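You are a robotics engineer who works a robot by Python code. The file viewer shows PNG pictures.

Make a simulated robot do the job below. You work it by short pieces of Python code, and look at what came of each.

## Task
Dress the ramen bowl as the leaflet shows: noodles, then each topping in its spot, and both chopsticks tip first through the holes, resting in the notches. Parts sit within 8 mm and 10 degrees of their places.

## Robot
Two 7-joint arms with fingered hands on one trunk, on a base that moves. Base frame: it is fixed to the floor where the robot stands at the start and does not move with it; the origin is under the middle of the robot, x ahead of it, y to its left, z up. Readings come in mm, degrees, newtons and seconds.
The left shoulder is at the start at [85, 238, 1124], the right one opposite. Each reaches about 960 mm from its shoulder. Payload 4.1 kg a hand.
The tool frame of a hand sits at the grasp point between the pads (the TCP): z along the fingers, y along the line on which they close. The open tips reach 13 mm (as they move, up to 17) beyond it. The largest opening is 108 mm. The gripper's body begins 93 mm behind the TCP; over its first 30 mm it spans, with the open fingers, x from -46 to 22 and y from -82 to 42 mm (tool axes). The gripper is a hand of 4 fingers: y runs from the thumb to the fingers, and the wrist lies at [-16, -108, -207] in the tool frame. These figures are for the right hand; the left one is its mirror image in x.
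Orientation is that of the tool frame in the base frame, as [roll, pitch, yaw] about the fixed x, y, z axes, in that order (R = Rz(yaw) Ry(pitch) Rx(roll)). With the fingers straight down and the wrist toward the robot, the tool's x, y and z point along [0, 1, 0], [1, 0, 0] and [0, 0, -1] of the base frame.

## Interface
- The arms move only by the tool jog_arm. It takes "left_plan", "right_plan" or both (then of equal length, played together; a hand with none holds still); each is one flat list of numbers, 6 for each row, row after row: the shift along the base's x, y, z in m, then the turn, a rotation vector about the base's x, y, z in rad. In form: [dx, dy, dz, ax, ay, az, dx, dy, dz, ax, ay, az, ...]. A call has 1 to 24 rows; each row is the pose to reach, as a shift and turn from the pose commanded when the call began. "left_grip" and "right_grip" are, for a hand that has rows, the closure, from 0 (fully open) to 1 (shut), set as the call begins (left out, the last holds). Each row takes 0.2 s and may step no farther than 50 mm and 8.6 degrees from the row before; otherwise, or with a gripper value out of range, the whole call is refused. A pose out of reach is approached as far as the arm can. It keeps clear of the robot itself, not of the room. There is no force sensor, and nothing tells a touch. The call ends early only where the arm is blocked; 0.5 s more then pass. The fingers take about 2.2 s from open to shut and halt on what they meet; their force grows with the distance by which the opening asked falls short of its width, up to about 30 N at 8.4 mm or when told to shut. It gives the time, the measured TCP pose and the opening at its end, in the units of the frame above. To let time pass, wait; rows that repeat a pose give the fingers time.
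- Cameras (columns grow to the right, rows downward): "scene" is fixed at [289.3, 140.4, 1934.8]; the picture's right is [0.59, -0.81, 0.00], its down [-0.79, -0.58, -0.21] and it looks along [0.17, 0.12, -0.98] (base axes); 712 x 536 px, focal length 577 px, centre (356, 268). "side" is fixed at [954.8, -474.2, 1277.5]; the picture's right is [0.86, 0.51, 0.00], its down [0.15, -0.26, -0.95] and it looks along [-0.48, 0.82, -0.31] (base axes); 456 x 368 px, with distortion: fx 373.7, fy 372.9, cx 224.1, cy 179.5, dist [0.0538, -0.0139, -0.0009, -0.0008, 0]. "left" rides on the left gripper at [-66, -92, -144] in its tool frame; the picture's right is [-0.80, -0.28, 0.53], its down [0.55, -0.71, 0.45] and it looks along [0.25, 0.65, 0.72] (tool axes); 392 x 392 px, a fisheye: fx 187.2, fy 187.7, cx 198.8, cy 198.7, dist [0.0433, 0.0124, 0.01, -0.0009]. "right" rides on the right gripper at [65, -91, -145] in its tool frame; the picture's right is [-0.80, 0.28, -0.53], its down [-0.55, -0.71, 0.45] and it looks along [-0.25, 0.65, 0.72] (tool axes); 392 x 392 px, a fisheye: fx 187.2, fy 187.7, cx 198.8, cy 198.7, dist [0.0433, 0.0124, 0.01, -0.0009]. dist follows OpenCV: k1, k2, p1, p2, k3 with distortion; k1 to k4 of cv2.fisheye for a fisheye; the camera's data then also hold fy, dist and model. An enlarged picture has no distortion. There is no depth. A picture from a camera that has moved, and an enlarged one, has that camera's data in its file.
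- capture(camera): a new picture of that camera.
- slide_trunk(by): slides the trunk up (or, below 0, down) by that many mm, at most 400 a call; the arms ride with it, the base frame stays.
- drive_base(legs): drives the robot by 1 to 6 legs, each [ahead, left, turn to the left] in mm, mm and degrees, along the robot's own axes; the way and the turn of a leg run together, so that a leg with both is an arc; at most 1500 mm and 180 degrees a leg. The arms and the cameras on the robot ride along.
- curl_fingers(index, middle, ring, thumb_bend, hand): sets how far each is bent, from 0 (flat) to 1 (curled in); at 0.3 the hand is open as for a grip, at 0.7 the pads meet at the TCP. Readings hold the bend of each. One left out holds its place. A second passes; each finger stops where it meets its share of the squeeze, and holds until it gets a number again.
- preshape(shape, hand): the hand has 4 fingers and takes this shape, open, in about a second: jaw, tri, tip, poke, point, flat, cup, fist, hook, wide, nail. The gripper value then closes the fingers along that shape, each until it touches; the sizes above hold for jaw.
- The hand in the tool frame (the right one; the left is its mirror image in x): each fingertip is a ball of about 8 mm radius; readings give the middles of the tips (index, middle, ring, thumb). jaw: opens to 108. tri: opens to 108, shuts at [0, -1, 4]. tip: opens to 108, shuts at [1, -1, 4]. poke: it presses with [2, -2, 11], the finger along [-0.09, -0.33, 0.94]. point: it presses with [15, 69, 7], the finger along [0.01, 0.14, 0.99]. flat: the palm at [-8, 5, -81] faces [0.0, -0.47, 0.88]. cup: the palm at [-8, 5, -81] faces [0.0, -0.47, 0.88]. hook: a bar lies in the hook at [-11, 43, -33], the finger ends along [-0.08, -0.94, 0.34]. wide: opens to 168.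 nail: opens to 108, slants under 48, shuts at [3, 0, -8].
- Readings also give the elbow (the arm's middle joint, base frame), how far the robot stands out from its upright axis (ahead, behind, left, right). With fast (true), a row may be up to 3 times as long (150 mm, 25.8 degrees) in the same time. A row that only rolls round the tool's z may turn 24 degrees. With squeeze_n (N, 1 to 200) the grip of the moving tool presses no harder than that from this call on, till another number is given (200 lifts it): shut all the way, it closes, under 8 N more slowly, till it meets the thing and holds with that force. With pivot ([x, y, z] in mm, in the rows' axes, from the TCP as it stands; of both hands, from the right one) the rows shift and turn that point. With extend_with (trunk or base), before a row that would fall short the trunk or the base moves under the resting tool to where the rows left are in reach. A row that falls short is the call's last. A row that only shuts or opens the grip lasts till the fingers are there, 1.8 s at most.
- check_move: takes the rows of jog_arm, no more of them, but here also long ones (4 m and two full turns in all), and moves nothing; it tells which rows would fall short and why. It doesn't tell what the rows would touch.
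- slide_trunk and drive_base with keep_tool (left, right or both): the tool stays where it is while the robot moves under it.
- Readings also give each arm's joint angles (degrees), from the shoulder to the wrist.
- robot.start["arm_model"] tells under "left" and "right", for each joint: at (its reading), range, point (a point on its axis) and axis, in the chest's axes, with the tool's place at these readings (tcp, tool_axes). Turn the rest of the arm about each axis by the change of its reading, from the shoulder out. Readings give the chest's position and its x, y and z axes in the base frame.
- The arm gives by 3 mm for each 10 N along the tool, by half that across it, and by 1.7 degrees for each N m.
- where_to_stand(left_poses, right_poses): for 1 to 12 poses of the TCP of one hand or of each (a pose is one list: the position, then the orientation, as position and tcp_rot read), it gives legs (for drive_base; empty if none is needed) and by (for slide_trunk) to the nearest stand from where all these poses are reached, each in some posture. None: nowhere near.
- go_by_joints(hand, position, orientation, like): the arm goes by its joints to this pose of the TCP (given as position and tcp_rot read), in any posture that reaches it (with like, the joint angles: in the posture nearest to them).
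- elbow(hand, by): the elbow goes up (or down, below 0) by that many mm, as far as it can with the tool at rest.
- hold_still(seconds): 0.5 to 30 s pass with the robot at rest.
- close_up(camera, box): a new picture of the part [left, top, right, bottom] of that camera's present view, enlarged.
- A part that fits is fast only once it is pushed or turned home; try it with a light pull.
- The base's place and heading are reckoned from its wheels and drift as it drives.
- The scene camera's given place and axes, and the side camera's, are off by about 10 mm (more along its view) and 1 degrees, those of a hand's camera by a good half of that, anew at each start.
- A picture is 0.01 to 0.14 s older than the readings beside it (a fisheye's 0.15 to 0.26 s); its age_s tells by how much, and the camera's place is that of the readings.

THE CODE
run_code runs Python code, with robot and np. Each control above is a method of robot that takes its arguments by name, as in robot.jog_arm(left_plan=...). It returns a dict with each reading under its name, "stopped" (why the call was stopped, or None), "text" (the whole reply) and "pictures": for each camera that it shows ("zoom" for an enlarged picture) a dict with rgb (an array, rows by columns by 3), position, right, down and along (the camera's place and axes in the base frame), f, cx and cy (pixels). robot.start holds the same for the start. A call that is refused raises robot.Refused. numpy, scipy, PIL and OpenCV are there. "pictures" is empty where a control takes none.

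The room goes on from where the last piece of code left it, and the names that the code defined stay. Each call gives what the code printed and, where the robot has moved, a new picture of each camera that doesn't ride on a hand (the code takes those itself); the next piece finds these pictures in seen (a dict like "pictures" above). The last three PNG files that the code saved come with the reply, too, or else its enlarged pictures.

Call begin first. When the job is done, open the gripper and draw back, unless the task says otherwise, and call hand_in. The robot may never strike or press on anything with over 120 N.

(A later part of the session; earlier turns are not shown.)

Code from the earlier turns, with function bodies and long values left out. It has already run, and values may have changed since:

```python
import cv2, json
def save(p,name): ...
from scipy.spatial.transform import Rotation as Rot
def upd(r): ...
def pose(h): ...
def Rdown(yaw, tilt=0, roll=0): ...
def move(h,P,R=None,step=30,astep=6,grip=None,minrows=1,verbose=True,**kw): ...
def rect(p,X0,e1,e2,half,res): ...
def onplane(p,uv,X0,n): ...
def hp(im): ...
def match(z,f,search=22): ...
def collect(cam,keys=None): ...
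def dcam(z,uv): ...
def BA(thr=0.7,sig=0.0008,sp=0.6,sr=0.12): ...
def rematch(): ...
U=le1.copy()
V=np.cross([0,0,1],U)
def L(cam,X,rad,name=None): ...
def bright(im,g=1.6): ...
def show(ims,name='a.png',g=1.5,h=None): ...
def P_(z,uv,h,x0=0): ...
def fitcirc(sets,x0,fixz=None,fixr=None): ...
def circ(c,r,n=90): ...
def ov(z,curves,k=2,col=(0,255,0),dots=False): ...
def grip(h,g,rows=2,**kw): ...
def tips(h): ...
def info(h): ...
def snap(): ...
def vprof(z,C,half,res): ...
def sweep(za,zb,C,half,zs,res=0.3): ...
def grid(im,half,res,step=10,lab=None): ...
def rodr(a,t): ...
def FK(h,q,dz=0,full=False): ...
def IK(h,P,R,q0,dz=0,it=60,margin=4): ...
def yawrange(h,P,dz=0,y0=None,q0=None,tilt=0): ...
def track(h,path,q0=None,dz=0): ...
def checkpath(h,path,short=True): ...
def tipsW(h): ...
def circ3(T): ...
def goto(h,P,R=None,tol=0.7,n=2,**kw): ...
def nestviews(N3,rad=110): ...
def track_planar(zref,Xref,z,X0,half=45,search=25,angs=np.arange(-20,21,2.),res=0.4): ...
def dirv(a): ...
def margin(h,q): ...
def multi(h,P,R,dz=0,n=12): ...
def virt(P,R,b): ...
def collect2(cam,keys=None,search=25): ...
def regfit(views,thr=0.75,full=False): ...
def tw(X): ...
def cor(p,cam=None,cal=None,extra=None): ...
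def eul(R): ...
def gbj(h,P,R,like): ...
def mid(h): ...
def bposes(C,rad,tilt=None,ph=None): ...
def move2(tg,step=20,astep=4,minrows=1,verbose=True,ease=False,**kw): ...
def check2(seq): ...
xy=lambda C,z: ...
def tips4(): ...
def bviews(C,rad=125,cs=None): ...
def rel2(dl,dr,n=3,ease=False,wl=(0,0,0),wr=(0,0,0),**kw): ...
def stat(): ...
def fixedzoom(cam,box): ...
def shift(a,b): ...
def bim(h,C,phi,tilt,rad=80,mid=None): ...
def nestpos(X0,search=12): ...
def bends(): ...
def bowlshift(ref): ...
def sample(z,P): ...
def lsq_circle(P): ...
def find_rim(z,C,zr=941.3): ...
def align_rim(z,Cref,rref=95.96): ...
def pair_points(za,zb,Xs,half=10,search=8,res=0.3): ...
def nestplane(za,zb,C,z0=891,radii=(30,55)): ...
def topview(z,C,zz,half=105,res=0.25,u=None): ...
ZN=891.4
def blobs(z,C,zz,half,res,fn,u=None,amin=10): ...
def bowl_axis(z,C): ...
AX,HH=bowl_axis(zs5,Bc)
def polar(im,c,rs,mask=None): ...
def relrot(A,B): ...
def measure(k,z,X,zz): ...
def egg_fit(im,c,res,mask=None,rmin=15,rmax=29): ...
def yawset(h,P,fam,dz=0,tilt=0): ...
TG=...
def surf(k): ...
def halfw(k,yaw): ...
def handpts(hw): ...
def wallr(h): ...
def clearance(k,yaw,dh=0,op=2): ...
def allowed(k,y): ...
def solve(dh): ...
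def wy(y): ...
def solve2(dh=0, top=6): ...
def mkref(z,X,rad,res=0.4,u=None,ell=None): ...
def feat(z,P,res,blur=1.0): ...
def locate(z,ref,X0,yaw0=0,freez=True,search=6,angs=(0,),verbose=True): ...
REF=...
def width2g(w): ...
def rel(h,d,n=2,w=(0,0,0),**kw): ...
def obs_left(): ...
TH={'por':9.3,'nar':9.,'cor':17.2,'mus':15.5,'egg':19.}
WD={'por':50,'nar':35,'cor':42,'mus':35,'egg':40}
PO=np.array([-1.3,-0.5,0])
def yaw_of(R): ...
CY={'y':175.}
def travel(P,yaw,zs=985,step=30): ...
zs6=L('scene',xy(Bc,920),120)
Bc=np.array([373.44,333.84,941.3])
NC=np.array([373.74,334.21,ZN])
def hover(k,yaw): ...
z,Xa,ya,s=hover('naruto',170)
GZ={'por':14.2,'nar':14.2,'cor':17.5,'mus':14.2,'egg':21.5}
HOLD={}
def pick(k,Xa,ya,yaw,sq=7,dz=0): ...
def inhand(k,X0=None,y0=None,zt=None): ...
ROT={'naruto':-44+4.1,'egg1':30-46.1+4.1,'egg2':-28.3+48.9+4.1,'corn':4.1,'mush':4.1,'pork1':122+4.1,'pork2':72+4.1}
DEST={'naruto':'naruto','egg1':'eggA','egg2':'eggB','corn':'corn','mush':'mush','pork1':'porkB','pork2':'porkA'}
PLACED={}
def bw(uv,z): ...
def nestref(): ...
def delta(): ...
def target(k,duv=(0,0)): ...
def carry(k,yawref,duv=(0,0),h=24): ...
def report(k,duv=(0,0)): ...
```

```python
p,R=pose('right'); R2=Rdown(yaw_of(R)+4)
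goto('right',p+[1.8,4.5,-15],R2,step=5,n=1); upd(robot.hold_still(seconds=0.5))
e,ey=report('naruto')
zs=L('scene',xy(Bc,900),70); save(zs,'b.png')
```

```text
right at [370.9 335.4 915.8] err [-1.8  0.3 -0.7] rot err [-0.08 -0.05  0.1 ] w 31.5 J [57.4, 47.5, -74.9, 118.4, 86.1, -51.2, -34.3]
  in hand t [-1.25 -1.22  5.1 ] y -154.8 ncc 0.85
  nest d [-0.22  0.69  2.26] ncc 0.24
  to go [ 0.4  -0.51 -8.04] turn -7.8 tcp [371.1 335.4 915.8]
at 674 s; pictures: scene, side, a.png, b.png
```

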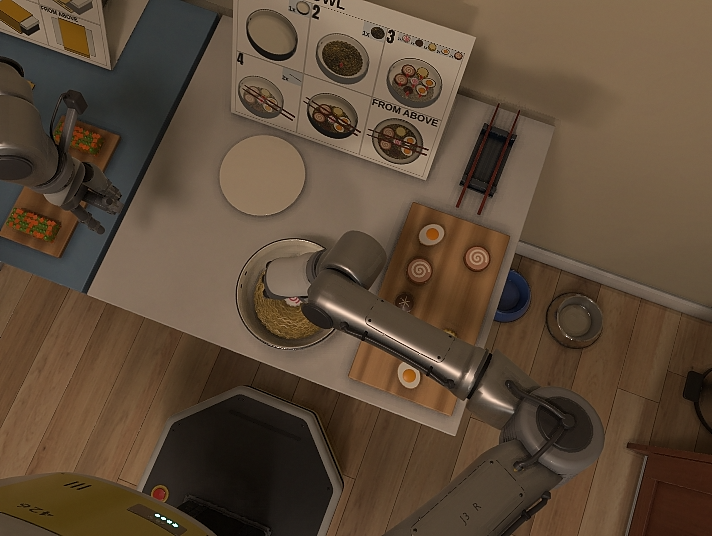

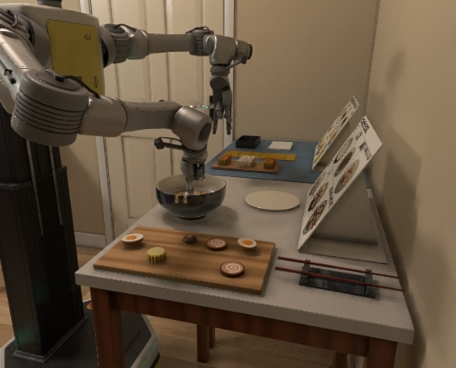

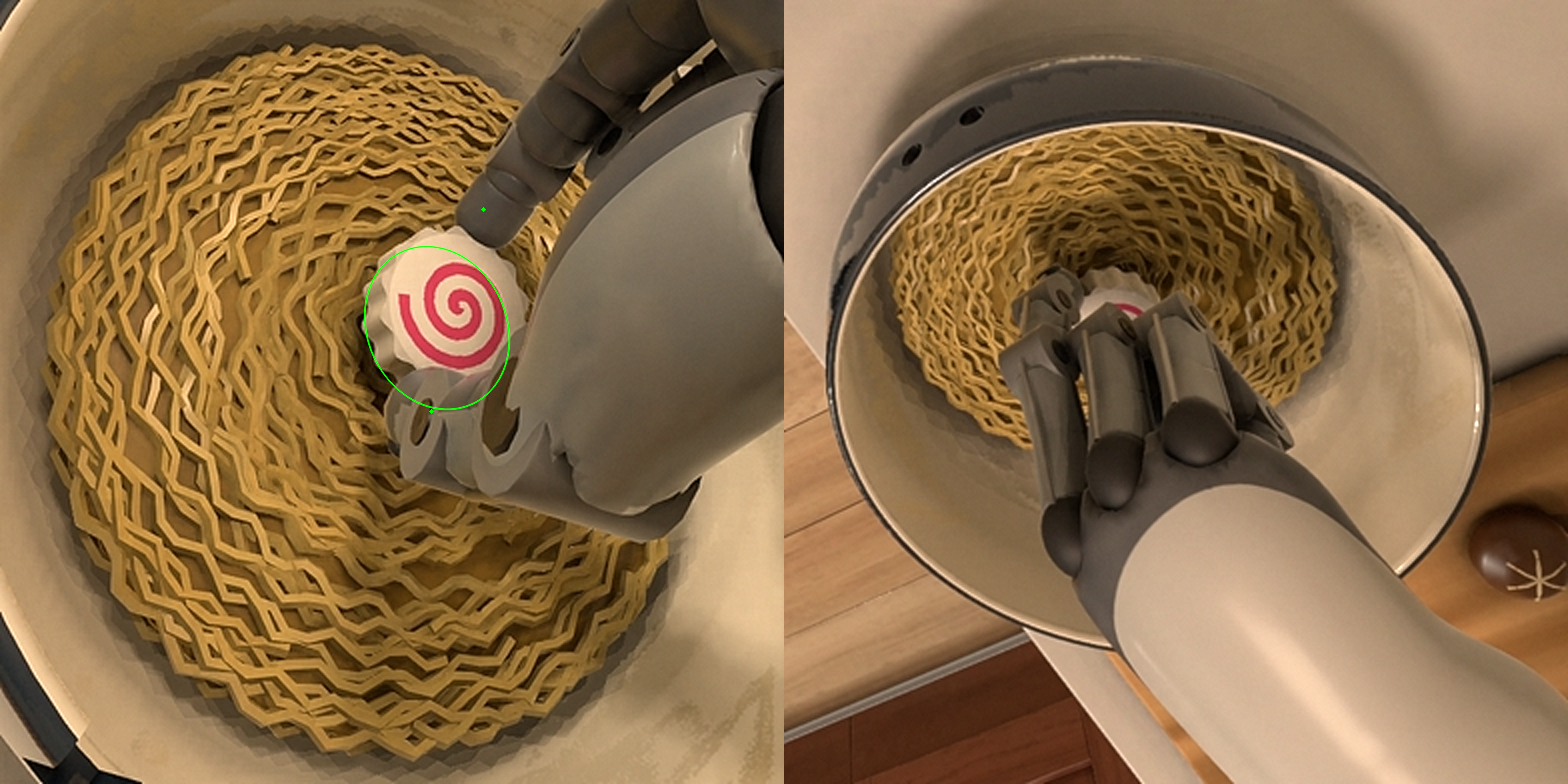

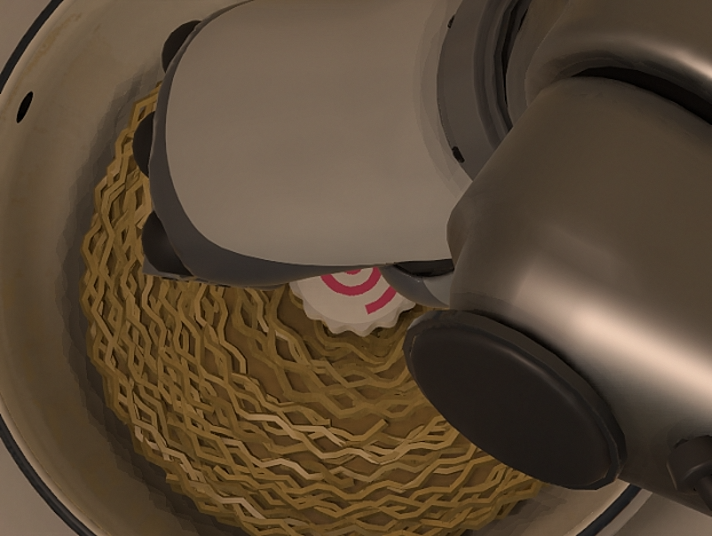

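```python
def refimg(k,yaw,half=26,res=0.1):
    r=REF[k]; Q=Rot.from_euler('z',yaw,degrees=True).apply(r['Q']); n=int(2*half/res)+1; im=np.zeros((n,n),np.float32)
    from scipy.interpolate import griddata
    a=np.arange(-half,half+1e-6,res); A,B=np.meshgrid(a,a); uv=np.c_[Q@U,-(Q@V)]; v=np.exp(r['v'])
    g=griddata(uv,v,(A,B),method='linear',fill_value=0); g=np.nan_to_num(g); g=(g/g.max()*200).astype(np.uint8); return np.dstack([g]*3)
p,R=pose('right'); X=p+R.apply(HOLD['t']); z=L('right',X,40)
a=rect(z,X,U,V,26,0.1); b=refimg('naruto',ROT['naruto'])
def cross(im):
    im=np.ascontiguousarray(im); n=im.shape[0]//2; cv2.line(im,(n,0),(n,2*n),(0,255,0),1); cv2.line(im,(0,n),(2*n,n),(0,255,0),1); return im
show([cross(a),cross(b)],'a.png')
```

```text
at 674 s; pictures: a.png
```

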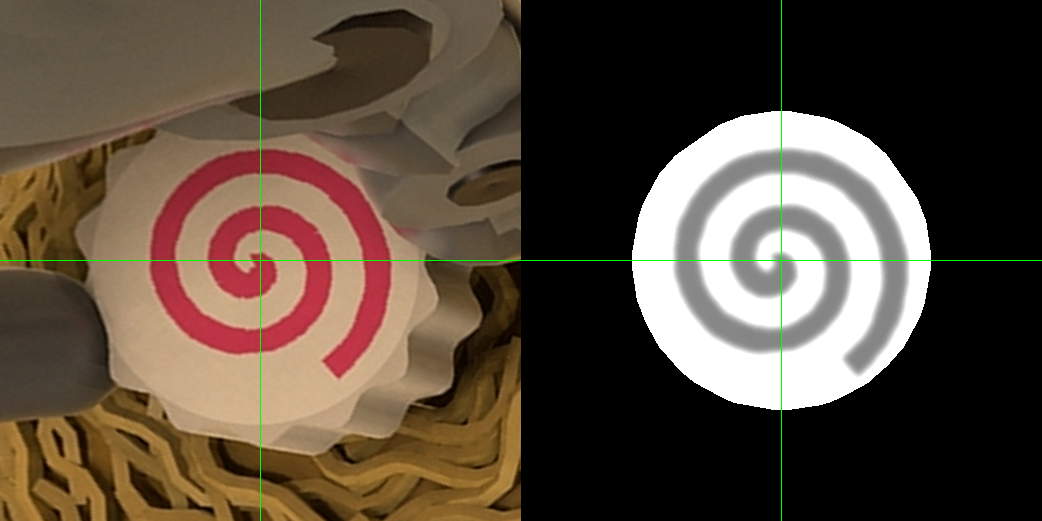

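```python
def release(k,d,extra=8,lift=30):
    p,R=pose('right'); n=max(1,int(np.ceil(np.linalg.norm(d)/3)))
    rel('right',d,n=n); upd(robot.hold_still(seconds=0.5)); info('right')
    z0=L('right',pose('right')[0],50)
    r=grip('right',width2g(WD[k[:3]]+extra),rows=3); upd(robot.hold_still(seconds=0.7)); info('right')
    z1=L('right',pose('right')[0],50)
    rel('right',[0,0,lift],n=int(lift/5)); upd(robot.hold_still(seconds=0.5))
    z2=L('right',target(k),60); show([z0,z1,z2],'a.png',h=520)
release('naruto',[0.5,-0.5,-8.0])
```

```text
right tip w 31.5 bend [0.58, 1.0, 1.0, 0.58] tips [[1.9, 23.5, 4.5], [-8.8, -3.1, -62.7], [-28.3, -4.0, -70.9], [-2.0, -23.9, 3.2]]
right tip w 42.7 bend [0.54, 0.93, 0.95, 0.54] tips [[0.1, 28.8, 3.8], [-9.9, -4.3, -50.7], [-26.6, -7.7, -60.4], [-2.4, -30.1, 2.3]]
at 680 s; pictures: scene, side, a.png
```

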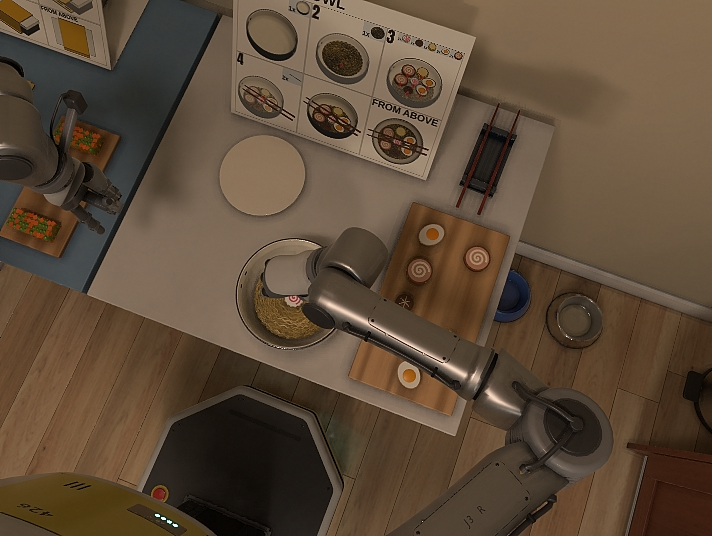

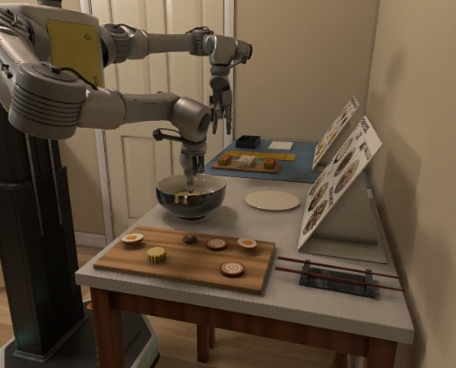

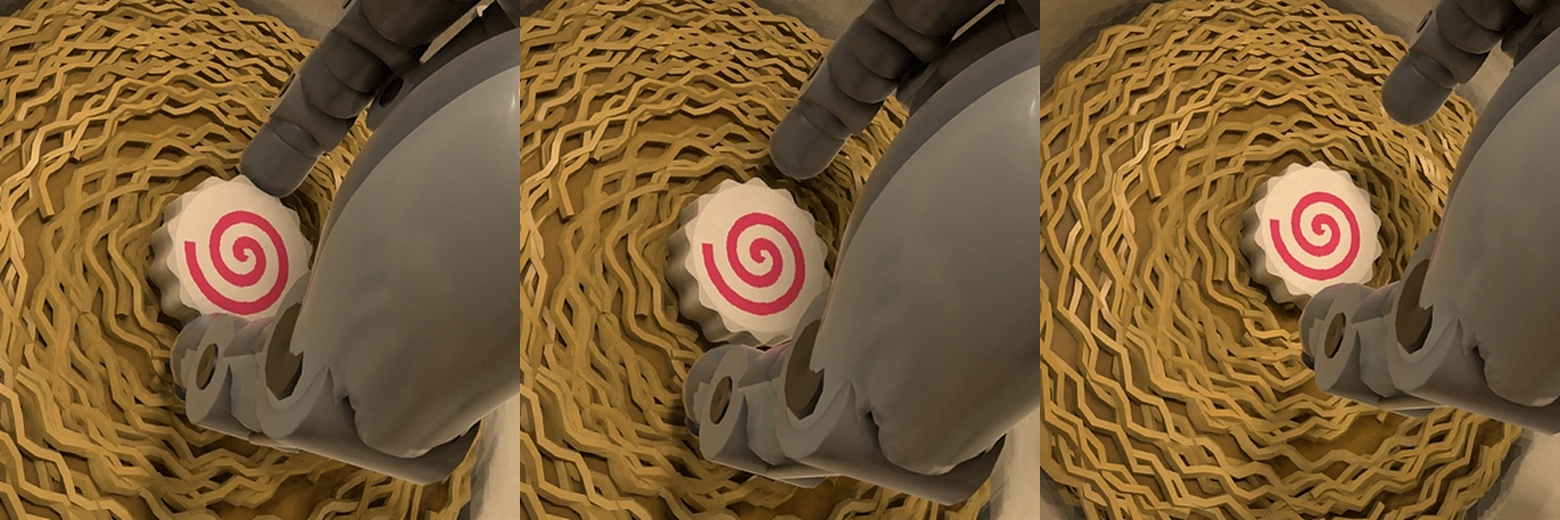

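```python
z,Xa,ya,s=hover('egg1',72)
def verify(k,yaw0=None,X0=None):
    X0=target(k) if X0 is None else X0
    zz=L('scene',X0,50); X,y,s=locate(zz,REF[k],X0,yaw0=ROT[k] if yaw0 is None else yaw0,freez=False,angs=(-8,0,8),search=7)
    e=X-target(k); print('  ',k,'err u %.1f v %.1f'%(e@dirv(AX),e@dirv(AX+90)),'turn err %.1f'%(y-ROT[k])); return X,y,s,zz
X,y,s2,zz=verify('naruto')
if s2>0.85: PLACED['naruto']=(X,y)
zb=L('scene',xy(Bc,915),110)
show([z,zb],'a.png',h=700)
```

```text
right at [617.8 199.7 912.9] err [-0.85  0.65 -1.4 ] rot err [0.  0.  0.2] w 52.8 J [54.3, 57.4, -68.4, 94.1, 84.6, -39.8, -16.1]
  locate right [619.82 199.02 883.92] d [0.09 0.85 1.62] yaw 0.5 ncc 0.95
right tip w 52.8 bend [0.49, 0.93, 0.95, 0.51] tips [[-0.1, 35.2, 3.9], [-9.9, -4.3, -50.7], [-26.6, -7.7, -60.4], [-3.2, -34.5, 2.9]]
  locate scene [372.46 333.28 900.4 ] d [-0.98 -0.56  0.  ] yaw -39.3 ncc 1.00
   naruto err u 0.2 v -1.1 turn err 0.6
at 688 s; pictures: scene, side, a.png
```

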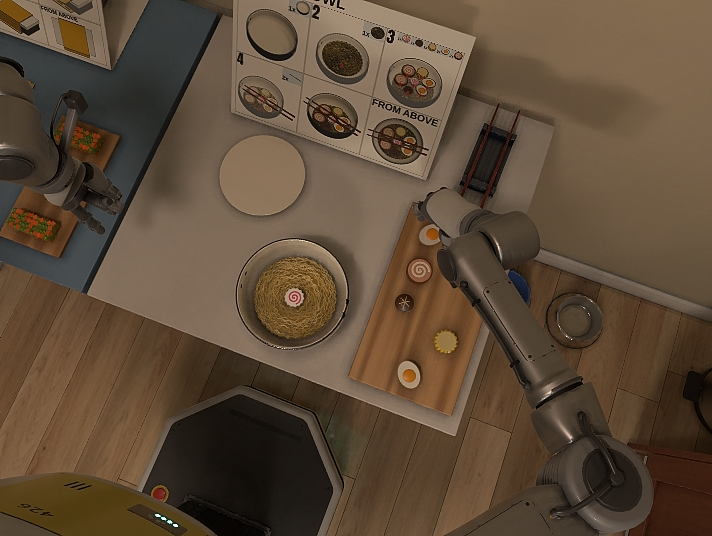

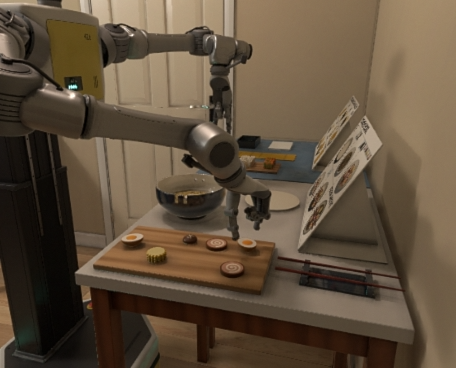

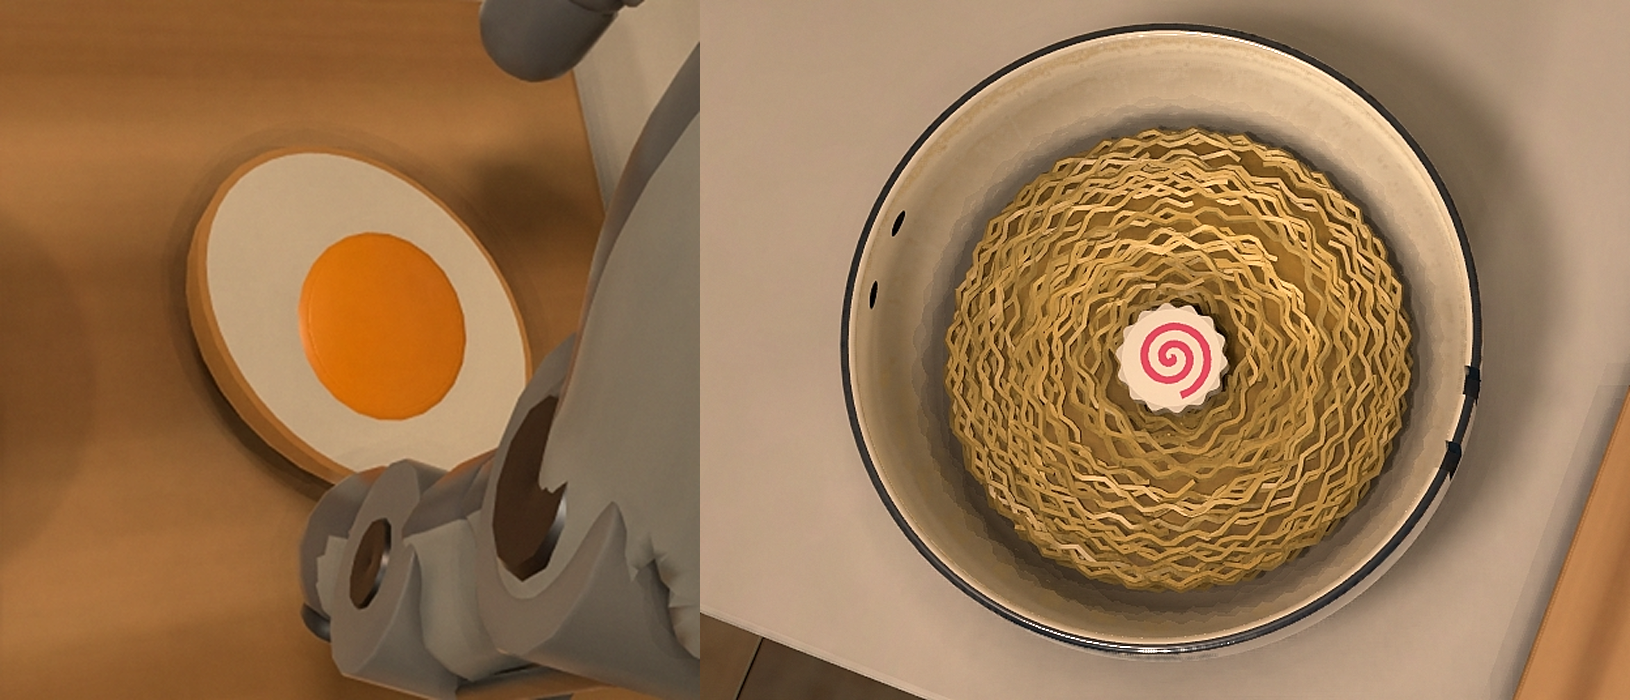

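```python
for yb in [115,120,125,130,135]: print(yb, clearance('eggA',yb))
```

```text
115 {'wall': np.float64(4.871929712536273), 'naruto': np.float64(31.96259029687466), 'corn': np.float64(-0.32160724154100784), 'porkA': np.float64(43.2644586289861), 'porkB': np.float64(67.45720653200623), 'mush': np.float64(45.29686729206248), 'eggB': np.float64(-4.709272901199585)}
120 {'wall': np.float64(6.083033986745505), 'naruto': np.float64(31.19746227325043), 'corn': np.float64(-2.5986837091715156), 'porkA': np.float64(40.70921444897069), 'porkB': np.float64(69.9560120834418), 'mush': np.float64(47.83382370627438), 'eggB': np.float64(-2.674376634673565)}
125 {'wall': np.float64(7.448961467052836), 'naruto': np.float64(28.955766008969), 'corn': np.float64(-4.727073800570633), 'porkA': np.float64(38.104834955737246), 'porkB': np.float64(67.5884557447914), 'mush': np.float64(50.39873156005867), 'eggB': np.float64(-0.33426622651701443)}
130 {'wall': np.float64(8.967902114252428), 'naruto': np.float64(26.677448841612502), 'corn': np.float64(-6.504961559968155), 'porkA': np.float64(35.566290447572484), 'porkB': np.float64(65.04137372216105), 'mush': np.float64(52.98344048122543), 'eggB': np.float64(2.2372497310701736)}
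135 {'wall': np.float64(10.637056458170473), 'naruto': np.float64(24.314585368729816), 'corn': np.float64(-7.22222572523365), 'porkA': np.float64(33.107946940845245), 'porkB': np.float64(62.454274692656824), 'mush': np.float64(55.581537970555786), 'eggB': np.float64(4.940986718566011)}
at 688 s; pictures: none, as the robot has not moved
```

```python
def pick(k,Xa,ya,yaw,sq=7,dz=0):
    R=Rdown(yaw); P=Xa-R.apply(PO); P[2]=Xa[2]-TH[k[:3]]+GZ[k[:3]]+dz; CY['y']=yaw
    goto('right',xy(P,max(P[2]+14,Xa[2]+18)),R,step=10,n=1); move('right',P,R,step=4); upd(robot.hold_still(seconds=0.5))
    z0=L('right',Xa,42); X0,y0,s0=locate(z0,REF[k],Xa,yaw0=ya,search=3,freez=False)
    grip('right',1.0,rows=3,squeeze_n=sq); upd(robot.hold_still(seconds=1)); info('right')
    s1=L('side',Xa+[0,0,8],55)
    rel('right',[0,0,12],n=3); upd(robot.hold_still(seconds=1)); info('right')
    HOLD['t']=np.array([0,0,GZ[k[:3]]-TH[k[:3]]+dz]); z1=inhand(k,X0+[0,0,12],y0); s2=L('side',Xa+[0,0,8],55)
    show([z0,z1],'a.png',h=600); show([s1,s2],'b.png',h=600)
REF['nest']=nestref()
pick('egg1',Xa,ya,66)
```

```text
right at [619.6 198.8 901.1] err [ 0.77 -1.21 -0.82] rot err [-0.25 -0.32 -0.3 ] w 52.8 J [52.3, 57.1, -69.2, 95.3, 74.5, -37.3, -3.6]
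right at [618.6 200.  888.3] err [-0.23 -0.01  1.88] rot err [0.17 0.14 0.3 ] w 52.8 J [51.6, 56.2, -69.3, 93.7, 76.0, -36.5, -6.0]
  locate right [619.73 197.58 883.92] d [-0.08 -1.44  0.  ] yaw 0.5 ncc 0.86
right tip w 35.6 bend [0.58, 1.0, 1.0, 0.56] tips [[0.3, 23.4, 4.0], [-8.2, -1.9, -64.2], [-26.9, -4.8, -70.6], [-2.3, -27.6, 4.1]]
right tip w 24.2 bend [0.62, 1.0, 1.0, 0.6] tips [[0.9, 18.2, 4.7], [-8.2, -1.9, -64.2], [-26.9, -4.8, -70.6], [-0.8, -22.4, 3.5]]
  in hand t [-0.94 -9.37  2.46] y -60.7 ncc 0.52
at 696 s; pictures: scene, side, a.png, b.png
```

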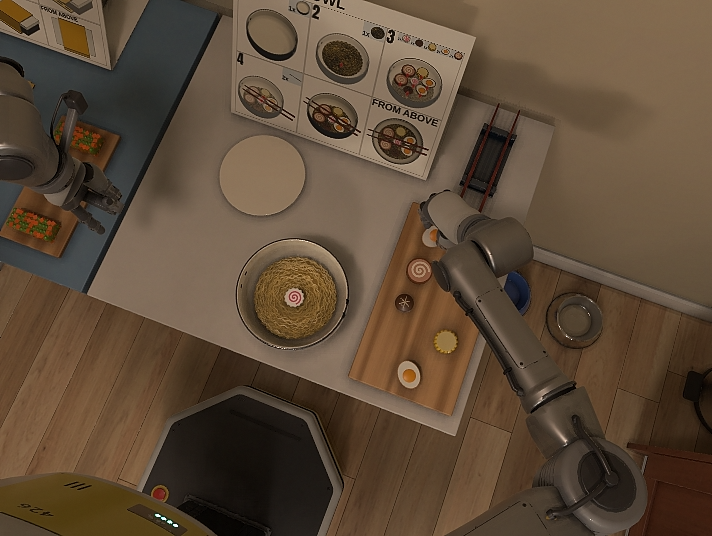

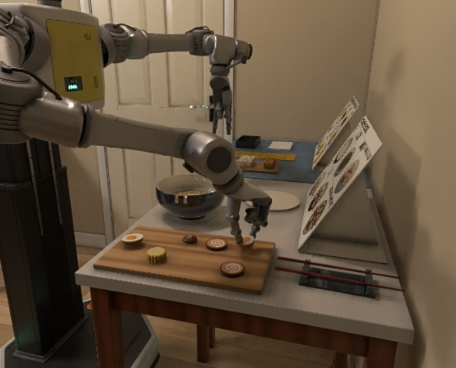

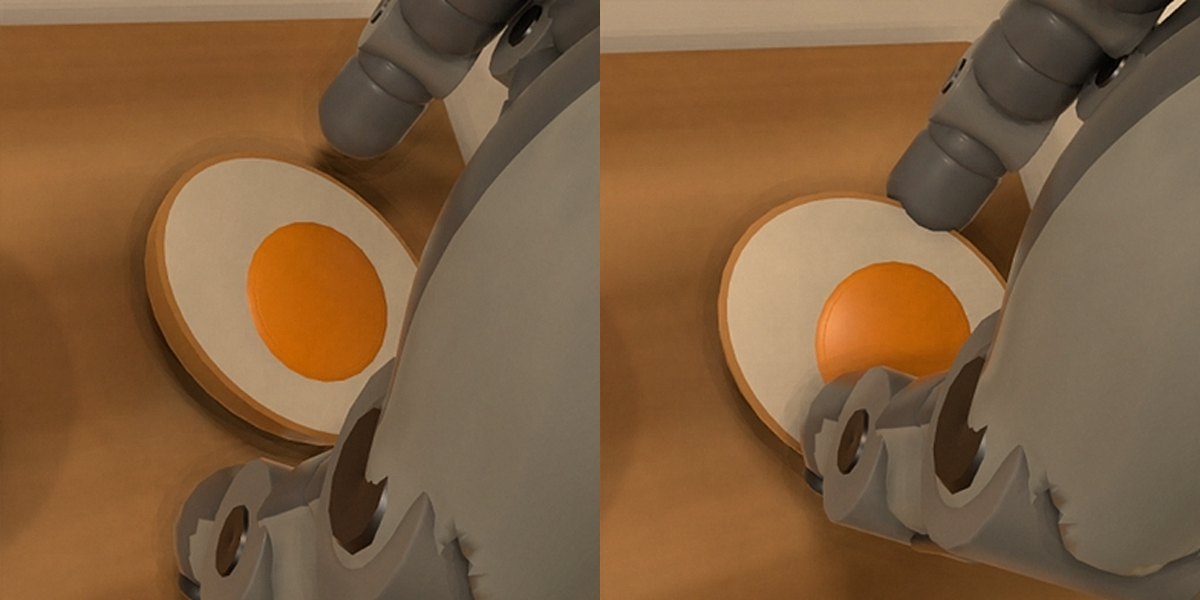

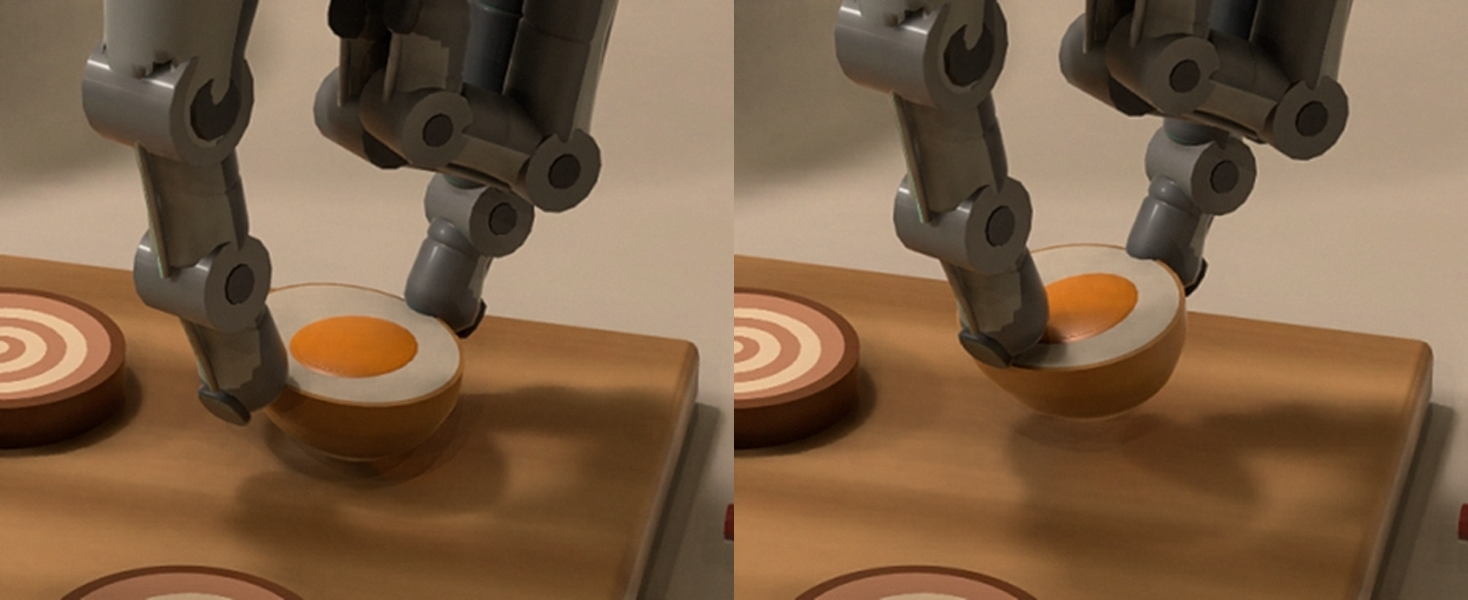

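```python
rel('right',[0,0,-7],n=3); upd(robot.hold_still(seconds=0.5)); info('right')
s1=L('side',Xa+[0,0,8],55)
grip('right',width2g(34),rows=3); rel('right',[0,0,-2],n=1); grip('right',width2g(44),rows=3); grip('right',width2g(56),rows=3); upd(robot.hold_still(seconds=1.5)); info('right')
s2=L('side',Xa+[0,0,8],55); z0=L('right',Xa,42); X0,y0,s0=locate(z0,REF['egg1'],Xa,yaw0=ya,search=7,angs=(-10,0,10),freez=False); print(pose('right')[0])
show([s1,s2],'b.png',h=600); show([z0],'a.png',h=600)
```

```text
right tip w 24.2 bend [0.62, 1.0, 1.0, 0.6] tips [[0.9, 18.2, 4.7], [-8.2, -1.9, -64.2], [-26.9, -4.8, -70.6], [-0.8, -22.4, 3.5]]
right tip w 57.1 bend [0.49, 0.93, 0.95, 0.5] tips [[0.1, 36.1, 5.1], [-8.6, -4.6, -51.0], [-27.0, -8.0, -60.4], [-4.1, -35.5, 2.9]]
  locate right [621.12 195.5  883.92] d [ 1.3  -3.52  0.  ] yaw 1.7 ncc 0.77
[618.2 198.5 890.7]
at 703 s; pictures: scene, side, b.png, a.png
```

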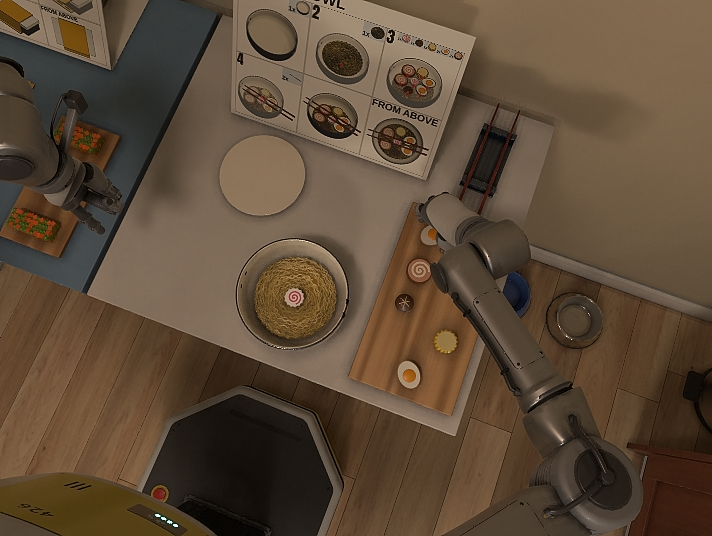

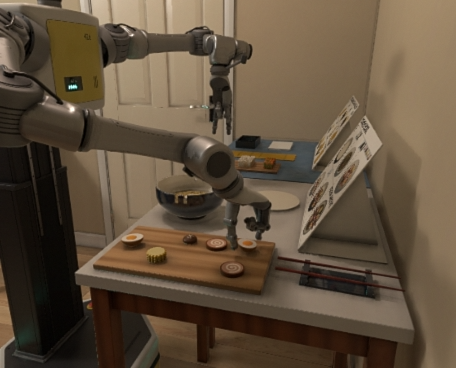

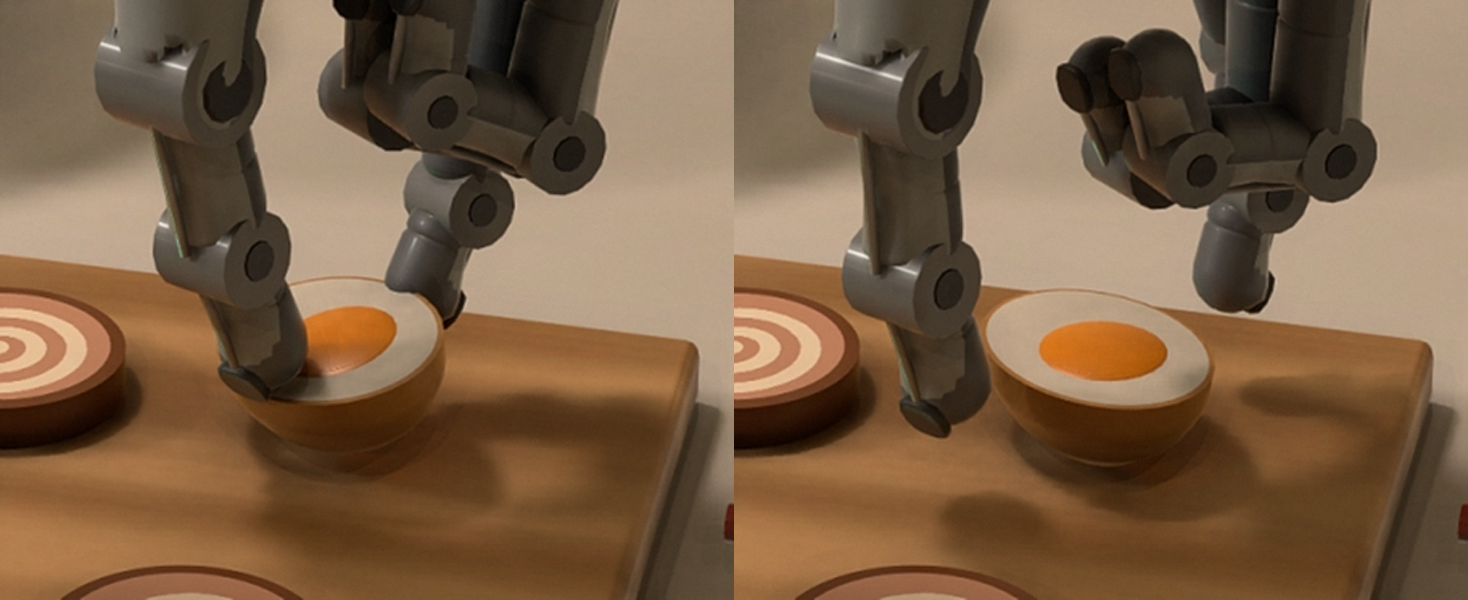

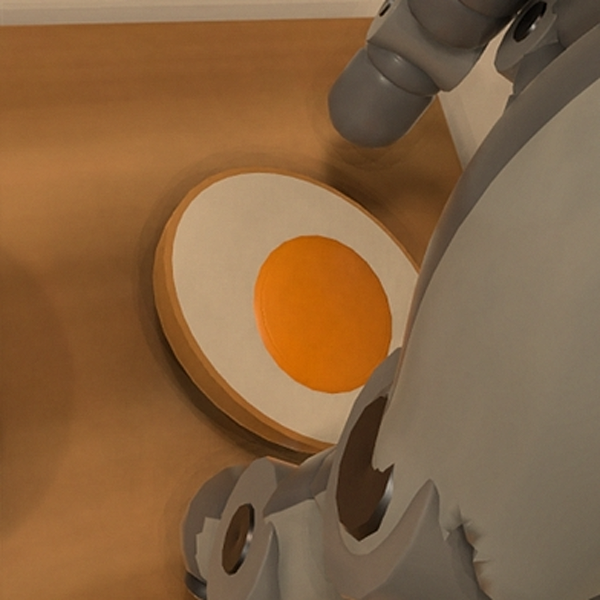

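```python
GZ['egg']=17.0
rel('right',[0,0,22],n=4); upd(robot.hold_still(seconds=0.5))
z=L('right',Xa,42); Xa,ya,s=locate(z,REF['egg1'],Xa,yaw0=ya)
def pick(k,Xa,ya,yaw,sq=7,dz=0,lift=12):
    R=Rdown(yaw); P=Xa-R.apply(PO); P[2]=Xa[2]-TH[k[:3]]+GZ[k[:3]]+dz; CY['y']=yaw
    goto('right',xy(P,max(P[2]+14,Xa[2]+18)),R,step=10,n=1); move('right',P,R,step=4); upd(robot.hold_still(seconds=0.5))
    z0=L('right',Xa,42); X0,y0,s0=locate(z0,REF[k],Xa,yaw0=ya,search=3,freez=False)
    s0=L('side',Xa+[0,0,8],45)
    grip('right',1.0,rows=3,squeeze_n=sq); upd(robot.hold_still(seconds=1)); info('right')
    s1=L('side',Xa+[0,0,8],45)
    rel('right',[0,0,lift],n=3); upd(robot.hold_still(seconds=1)); info('right')
    HOLD['t']=np.array([0,0,GZ[k[:3]]-TH[k[:3]]+dz]); z1=inhand(k,X0+[0,0,lift],y0); s2=L('side',Xa+[0,0,8],45)
    show([z0,z1],'a.png',h=600); show([s0,s1,s2],'b.png',h=420)
if s>0.88: pick('egg1',Xa,ya,64,sq=5)
```

```text
locate right [621.63 196.17 881.88] d [ 1.81 -2.85 -2.03] yaw 1.5 ncc 0.81
at 705 s; pictures: scene, side, 1242_zoom.png
```

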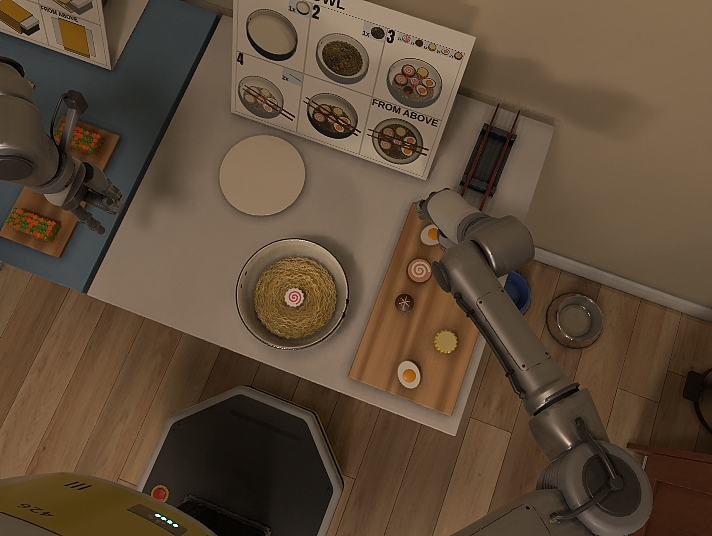

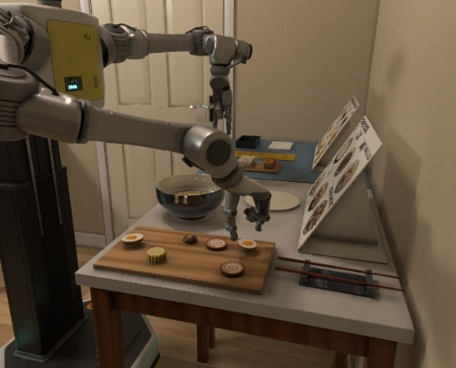

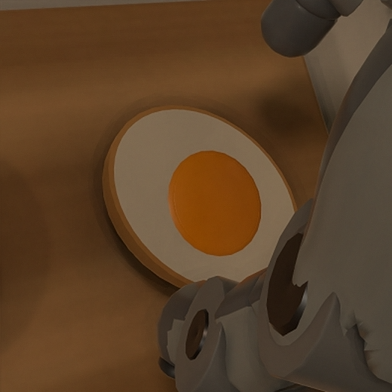

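```python
Xa,ya,s=locate(z,REF['egg1'],xy(Xa,883.3),yaw0=ya,freez=False)
pick('egg1',Xa,ya,64,sq=5)
```

```text
locate right [620.79 195.66 883.3 ] d [-0.83 -0.5   0.  ] yaw 1.6 ncc 0.80
right at [619.8 196.9 901.3] err [-0.04  0.22  0.  ] rot err [-0.09  0.04  0.  ] w 57.1 J [51.7, 57.1, -68.5, 95.4, 73.0, -37.8, -1.3]
right at [621.1 195.9 881.5] err [ 1.26 -0.78  0.2 ] rot err [-0.13 -0.05 -0.  ] w 57.1 J [50.5, 55.7, -68.9, 93.3, 72.6, -36.5, -2.6]
  locate right [622.16 196.27 883.3 ] d [1.37 0.61 0.  ] yaw 1.0 ncc 0.89
right tip w 29.3 bend [0.6, 0.99, 1.0, 0.56] tips [[-0.4, 19.7, 4.9], [-8.8, -3.6, -61.2], [-26.5, -4.6, -68.5], [-2.3, -26.5, 3.2]]
right tip w 29.1 bend [0.6, 0.99, 1.0, 0.57] tips [[-0.4, 19.7, 4.9], [-8.8, -3.6, -61.2], [-26.5, -4.6, -68.5], [-2.3, -26.5, 3.2]]
  in hand t [-0.23 -5.13 -1.99] y -63.3 ncc 0.78
at 713 s; pictures: scene, side, a.png, b.png
```

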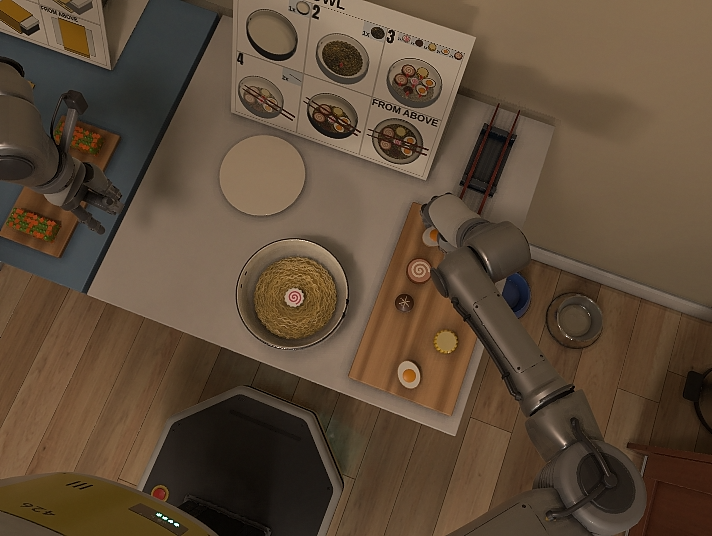

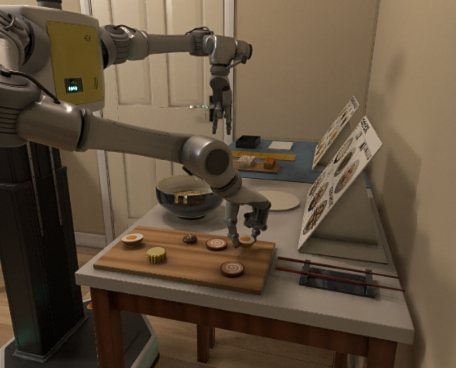

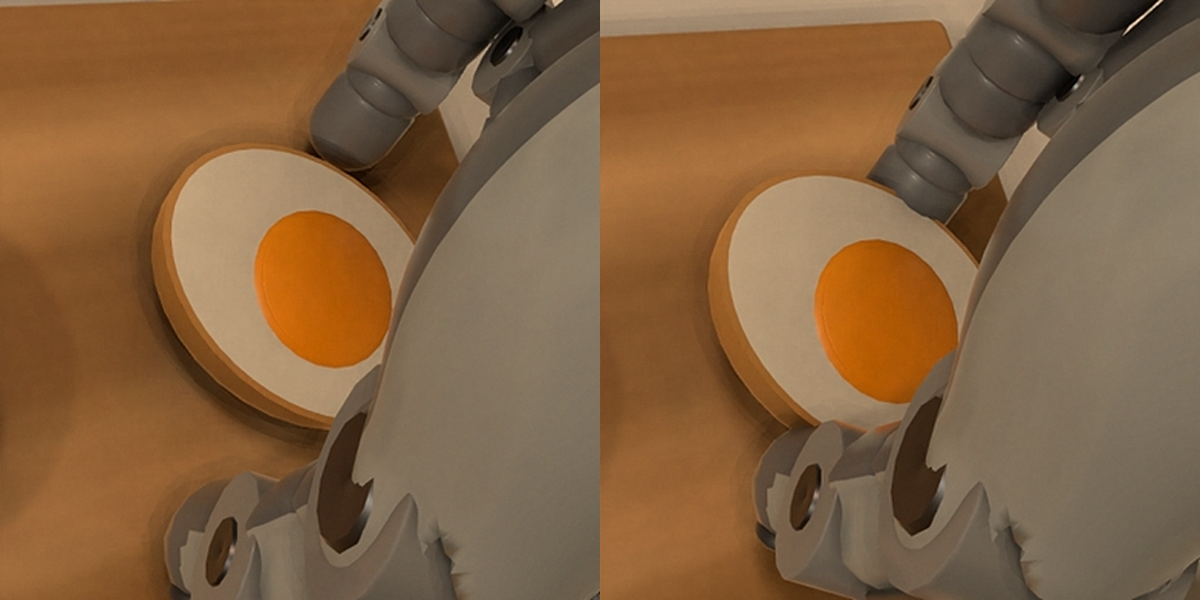

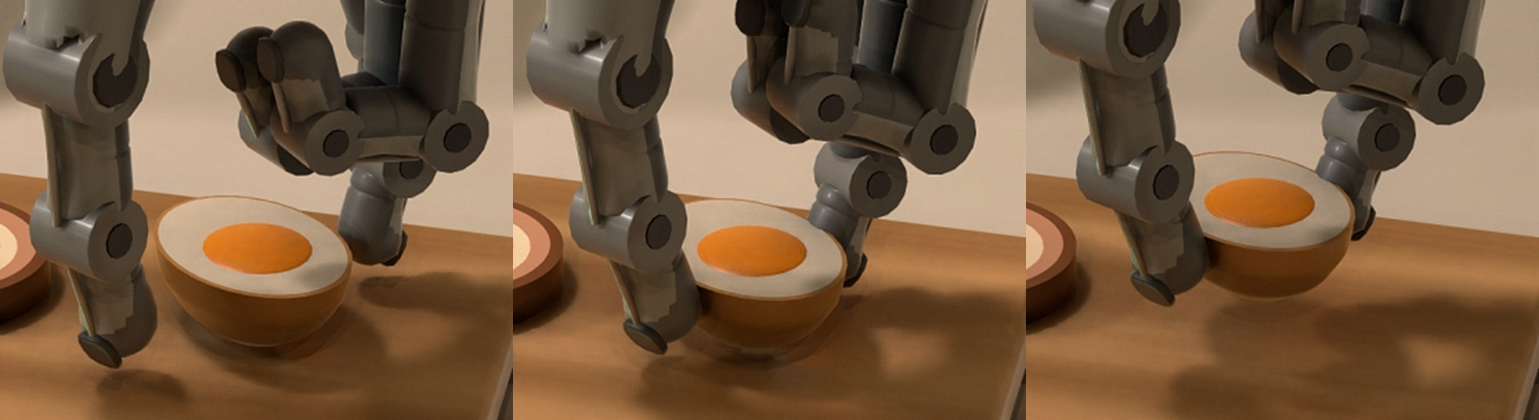

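```python
e,ey=carry('egg1',54,duv=(0,1.5),h=26); info('right')
```

```text
yaw 51.2844467622665 bowl yaw 122.10455679511605
right at [413.9 307.5 938.5] err [0.47 2.4  2.59] rot err [-0.25  0.33  0.32] w 29.1 J [42.2, 49.5, -70.5, 130.4, 25.3, -66.4, 54.5]
  in hand t [ 0.13 -5.34 -1.95] y -63.6 ncc 0.81
  nest d [0.5  0.84 1.18] ncc 0.69
   naruto d [0.46 0.92 1.92] ncc 1.00
  to go [  0.38  -1.57 -28.54] turn 0.0 tcp [413.9 307.5 938.5]
right tip w 29.5 bend [0.6, 0.99, 1.0, 0.56] tips [[0.2, 19.8, 4.5], [-8.8, -3.6, -61.2], [-26.5, -4.6, -68.5], [-2.3, -26.5, 3.2]]
at 720 s; pictures: scene, side, a.png
```

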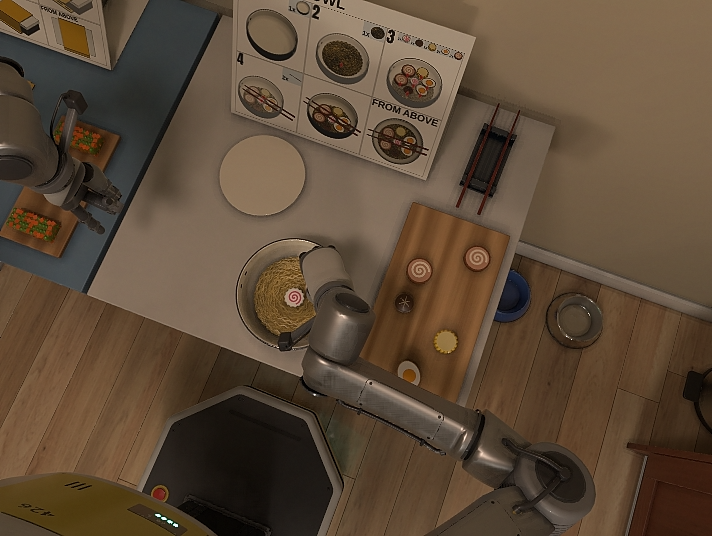

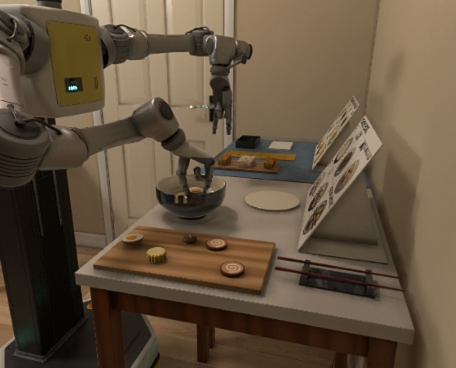

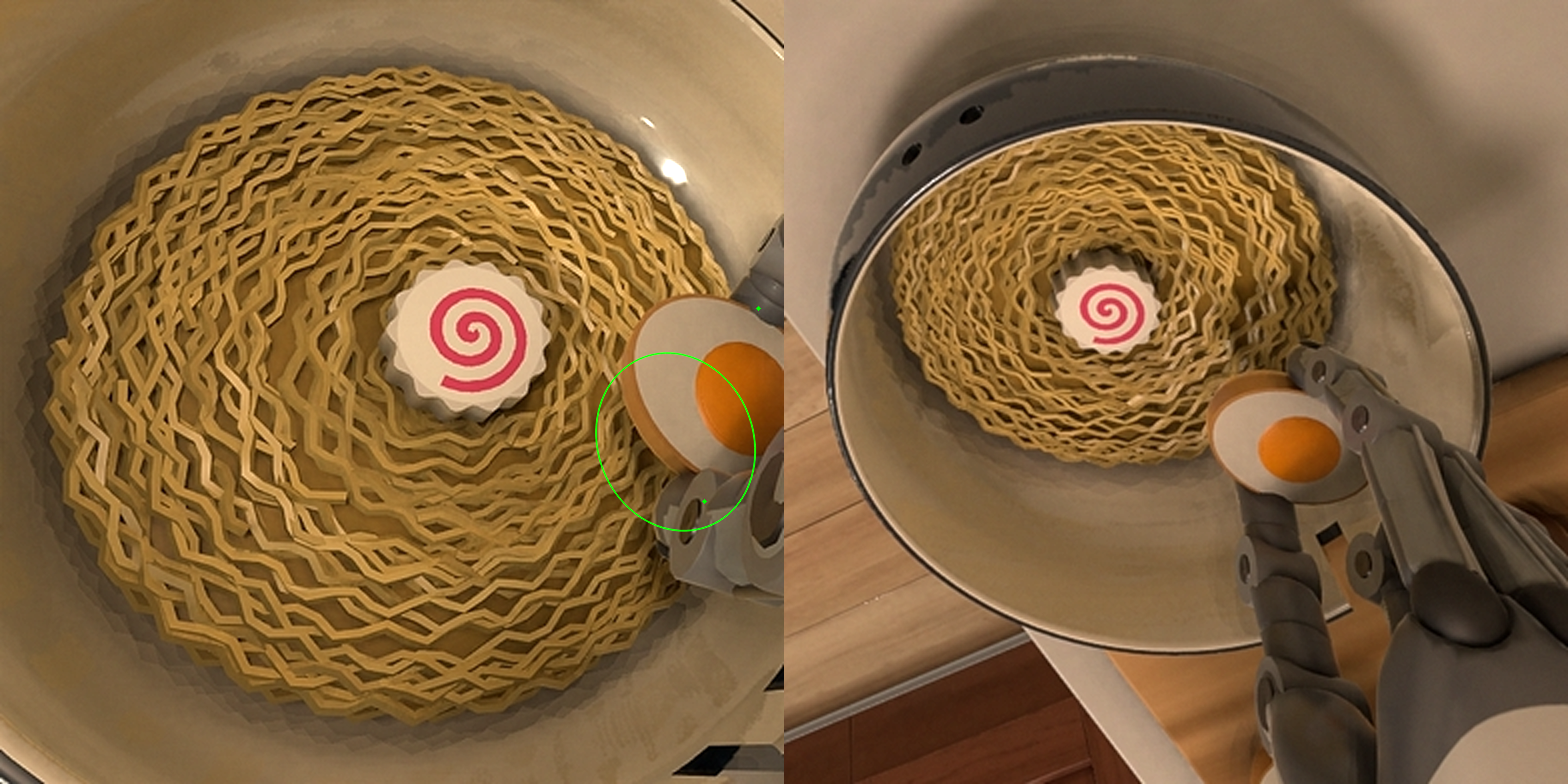

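```python
rel('right',[0.3,-1.2,-18],n=5); upd(robot.hold_still(seconds=0.5))
def stereo(k,duv=(0,0),ref='naruto'):
    p,R=pose('right'); X0=p+R.apply(HOLD['t']); y0=HOLD['y']+yaw_of(R); rays=[]; ims=[]
    for cam in('right','left'):
        P,yy=PLACED[ref]; zz=L(cam,P,36); Xr,_,sr=locate(zz,REF[ref],P,yaw0=yy,search=5,verbose=False); d=Xr-P if sr>0.9 else np.zeros(3)
        z=L(cam,X0,42); X,y,s=locate(z,REF[k],X0,yaw0=y0,search=6,freez=False,verbose=False); ims.append(z)
        o=z['position']-d; v=X-z['position']; rays.append((o,v/np.linalg.norm(v))); print('  ',cam,'ref d',d,'ncc %.2f'%sr,'| X',X-d,'yaw err %.1f ncc %.2f'%((y-ROT[k]+180)%360-180,s))
    A=sum(np.eye(3)-np.outer(v,v) for o,v in rays); b=sum((np.eye(3)-np.outer(v,v))@o for o,v in rays); X=np.linalg.solve(A,b)
    print('  stereo',X,'miss',[round(float(np.linalg.norm(np.cross(X-o,v))),1) for o,v in rays],'to go',target(k,duv)-X,'tcp',p); show(ims,'b.png',h=600); return target(k,duv)-X
e=stereo('egg1',(0,1.5)); info('right')
```

```text
right ref d [-1.27 -0.63  2.68] ncc 1.00 | X [411.99 302.64 917.81] yaw err -0.5 ncc 0.81
   left ref d [1.2  1.63 1.28] ncc 1.00 | X [411.18 302.12 919.21] yaw err 0.0 ncc 0.62
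  stereo [411.08 302.3  919.3 ] miss [0.1, 0.1] to go [-0.68 -1.35 -8.9 ] tcp [412.6 305.3 918.5]
right tip w 28.9 bend [0.6, 0.99, 1.0, 0.57] tips [[-0.1, 19.7, 3.5], [-8.8, -3.6, -61.2], [-26.5, -4.6, -68.5], [-2.3, -26.5, 3.2]]
at 722 s; pictures: scene, side, b.png
```

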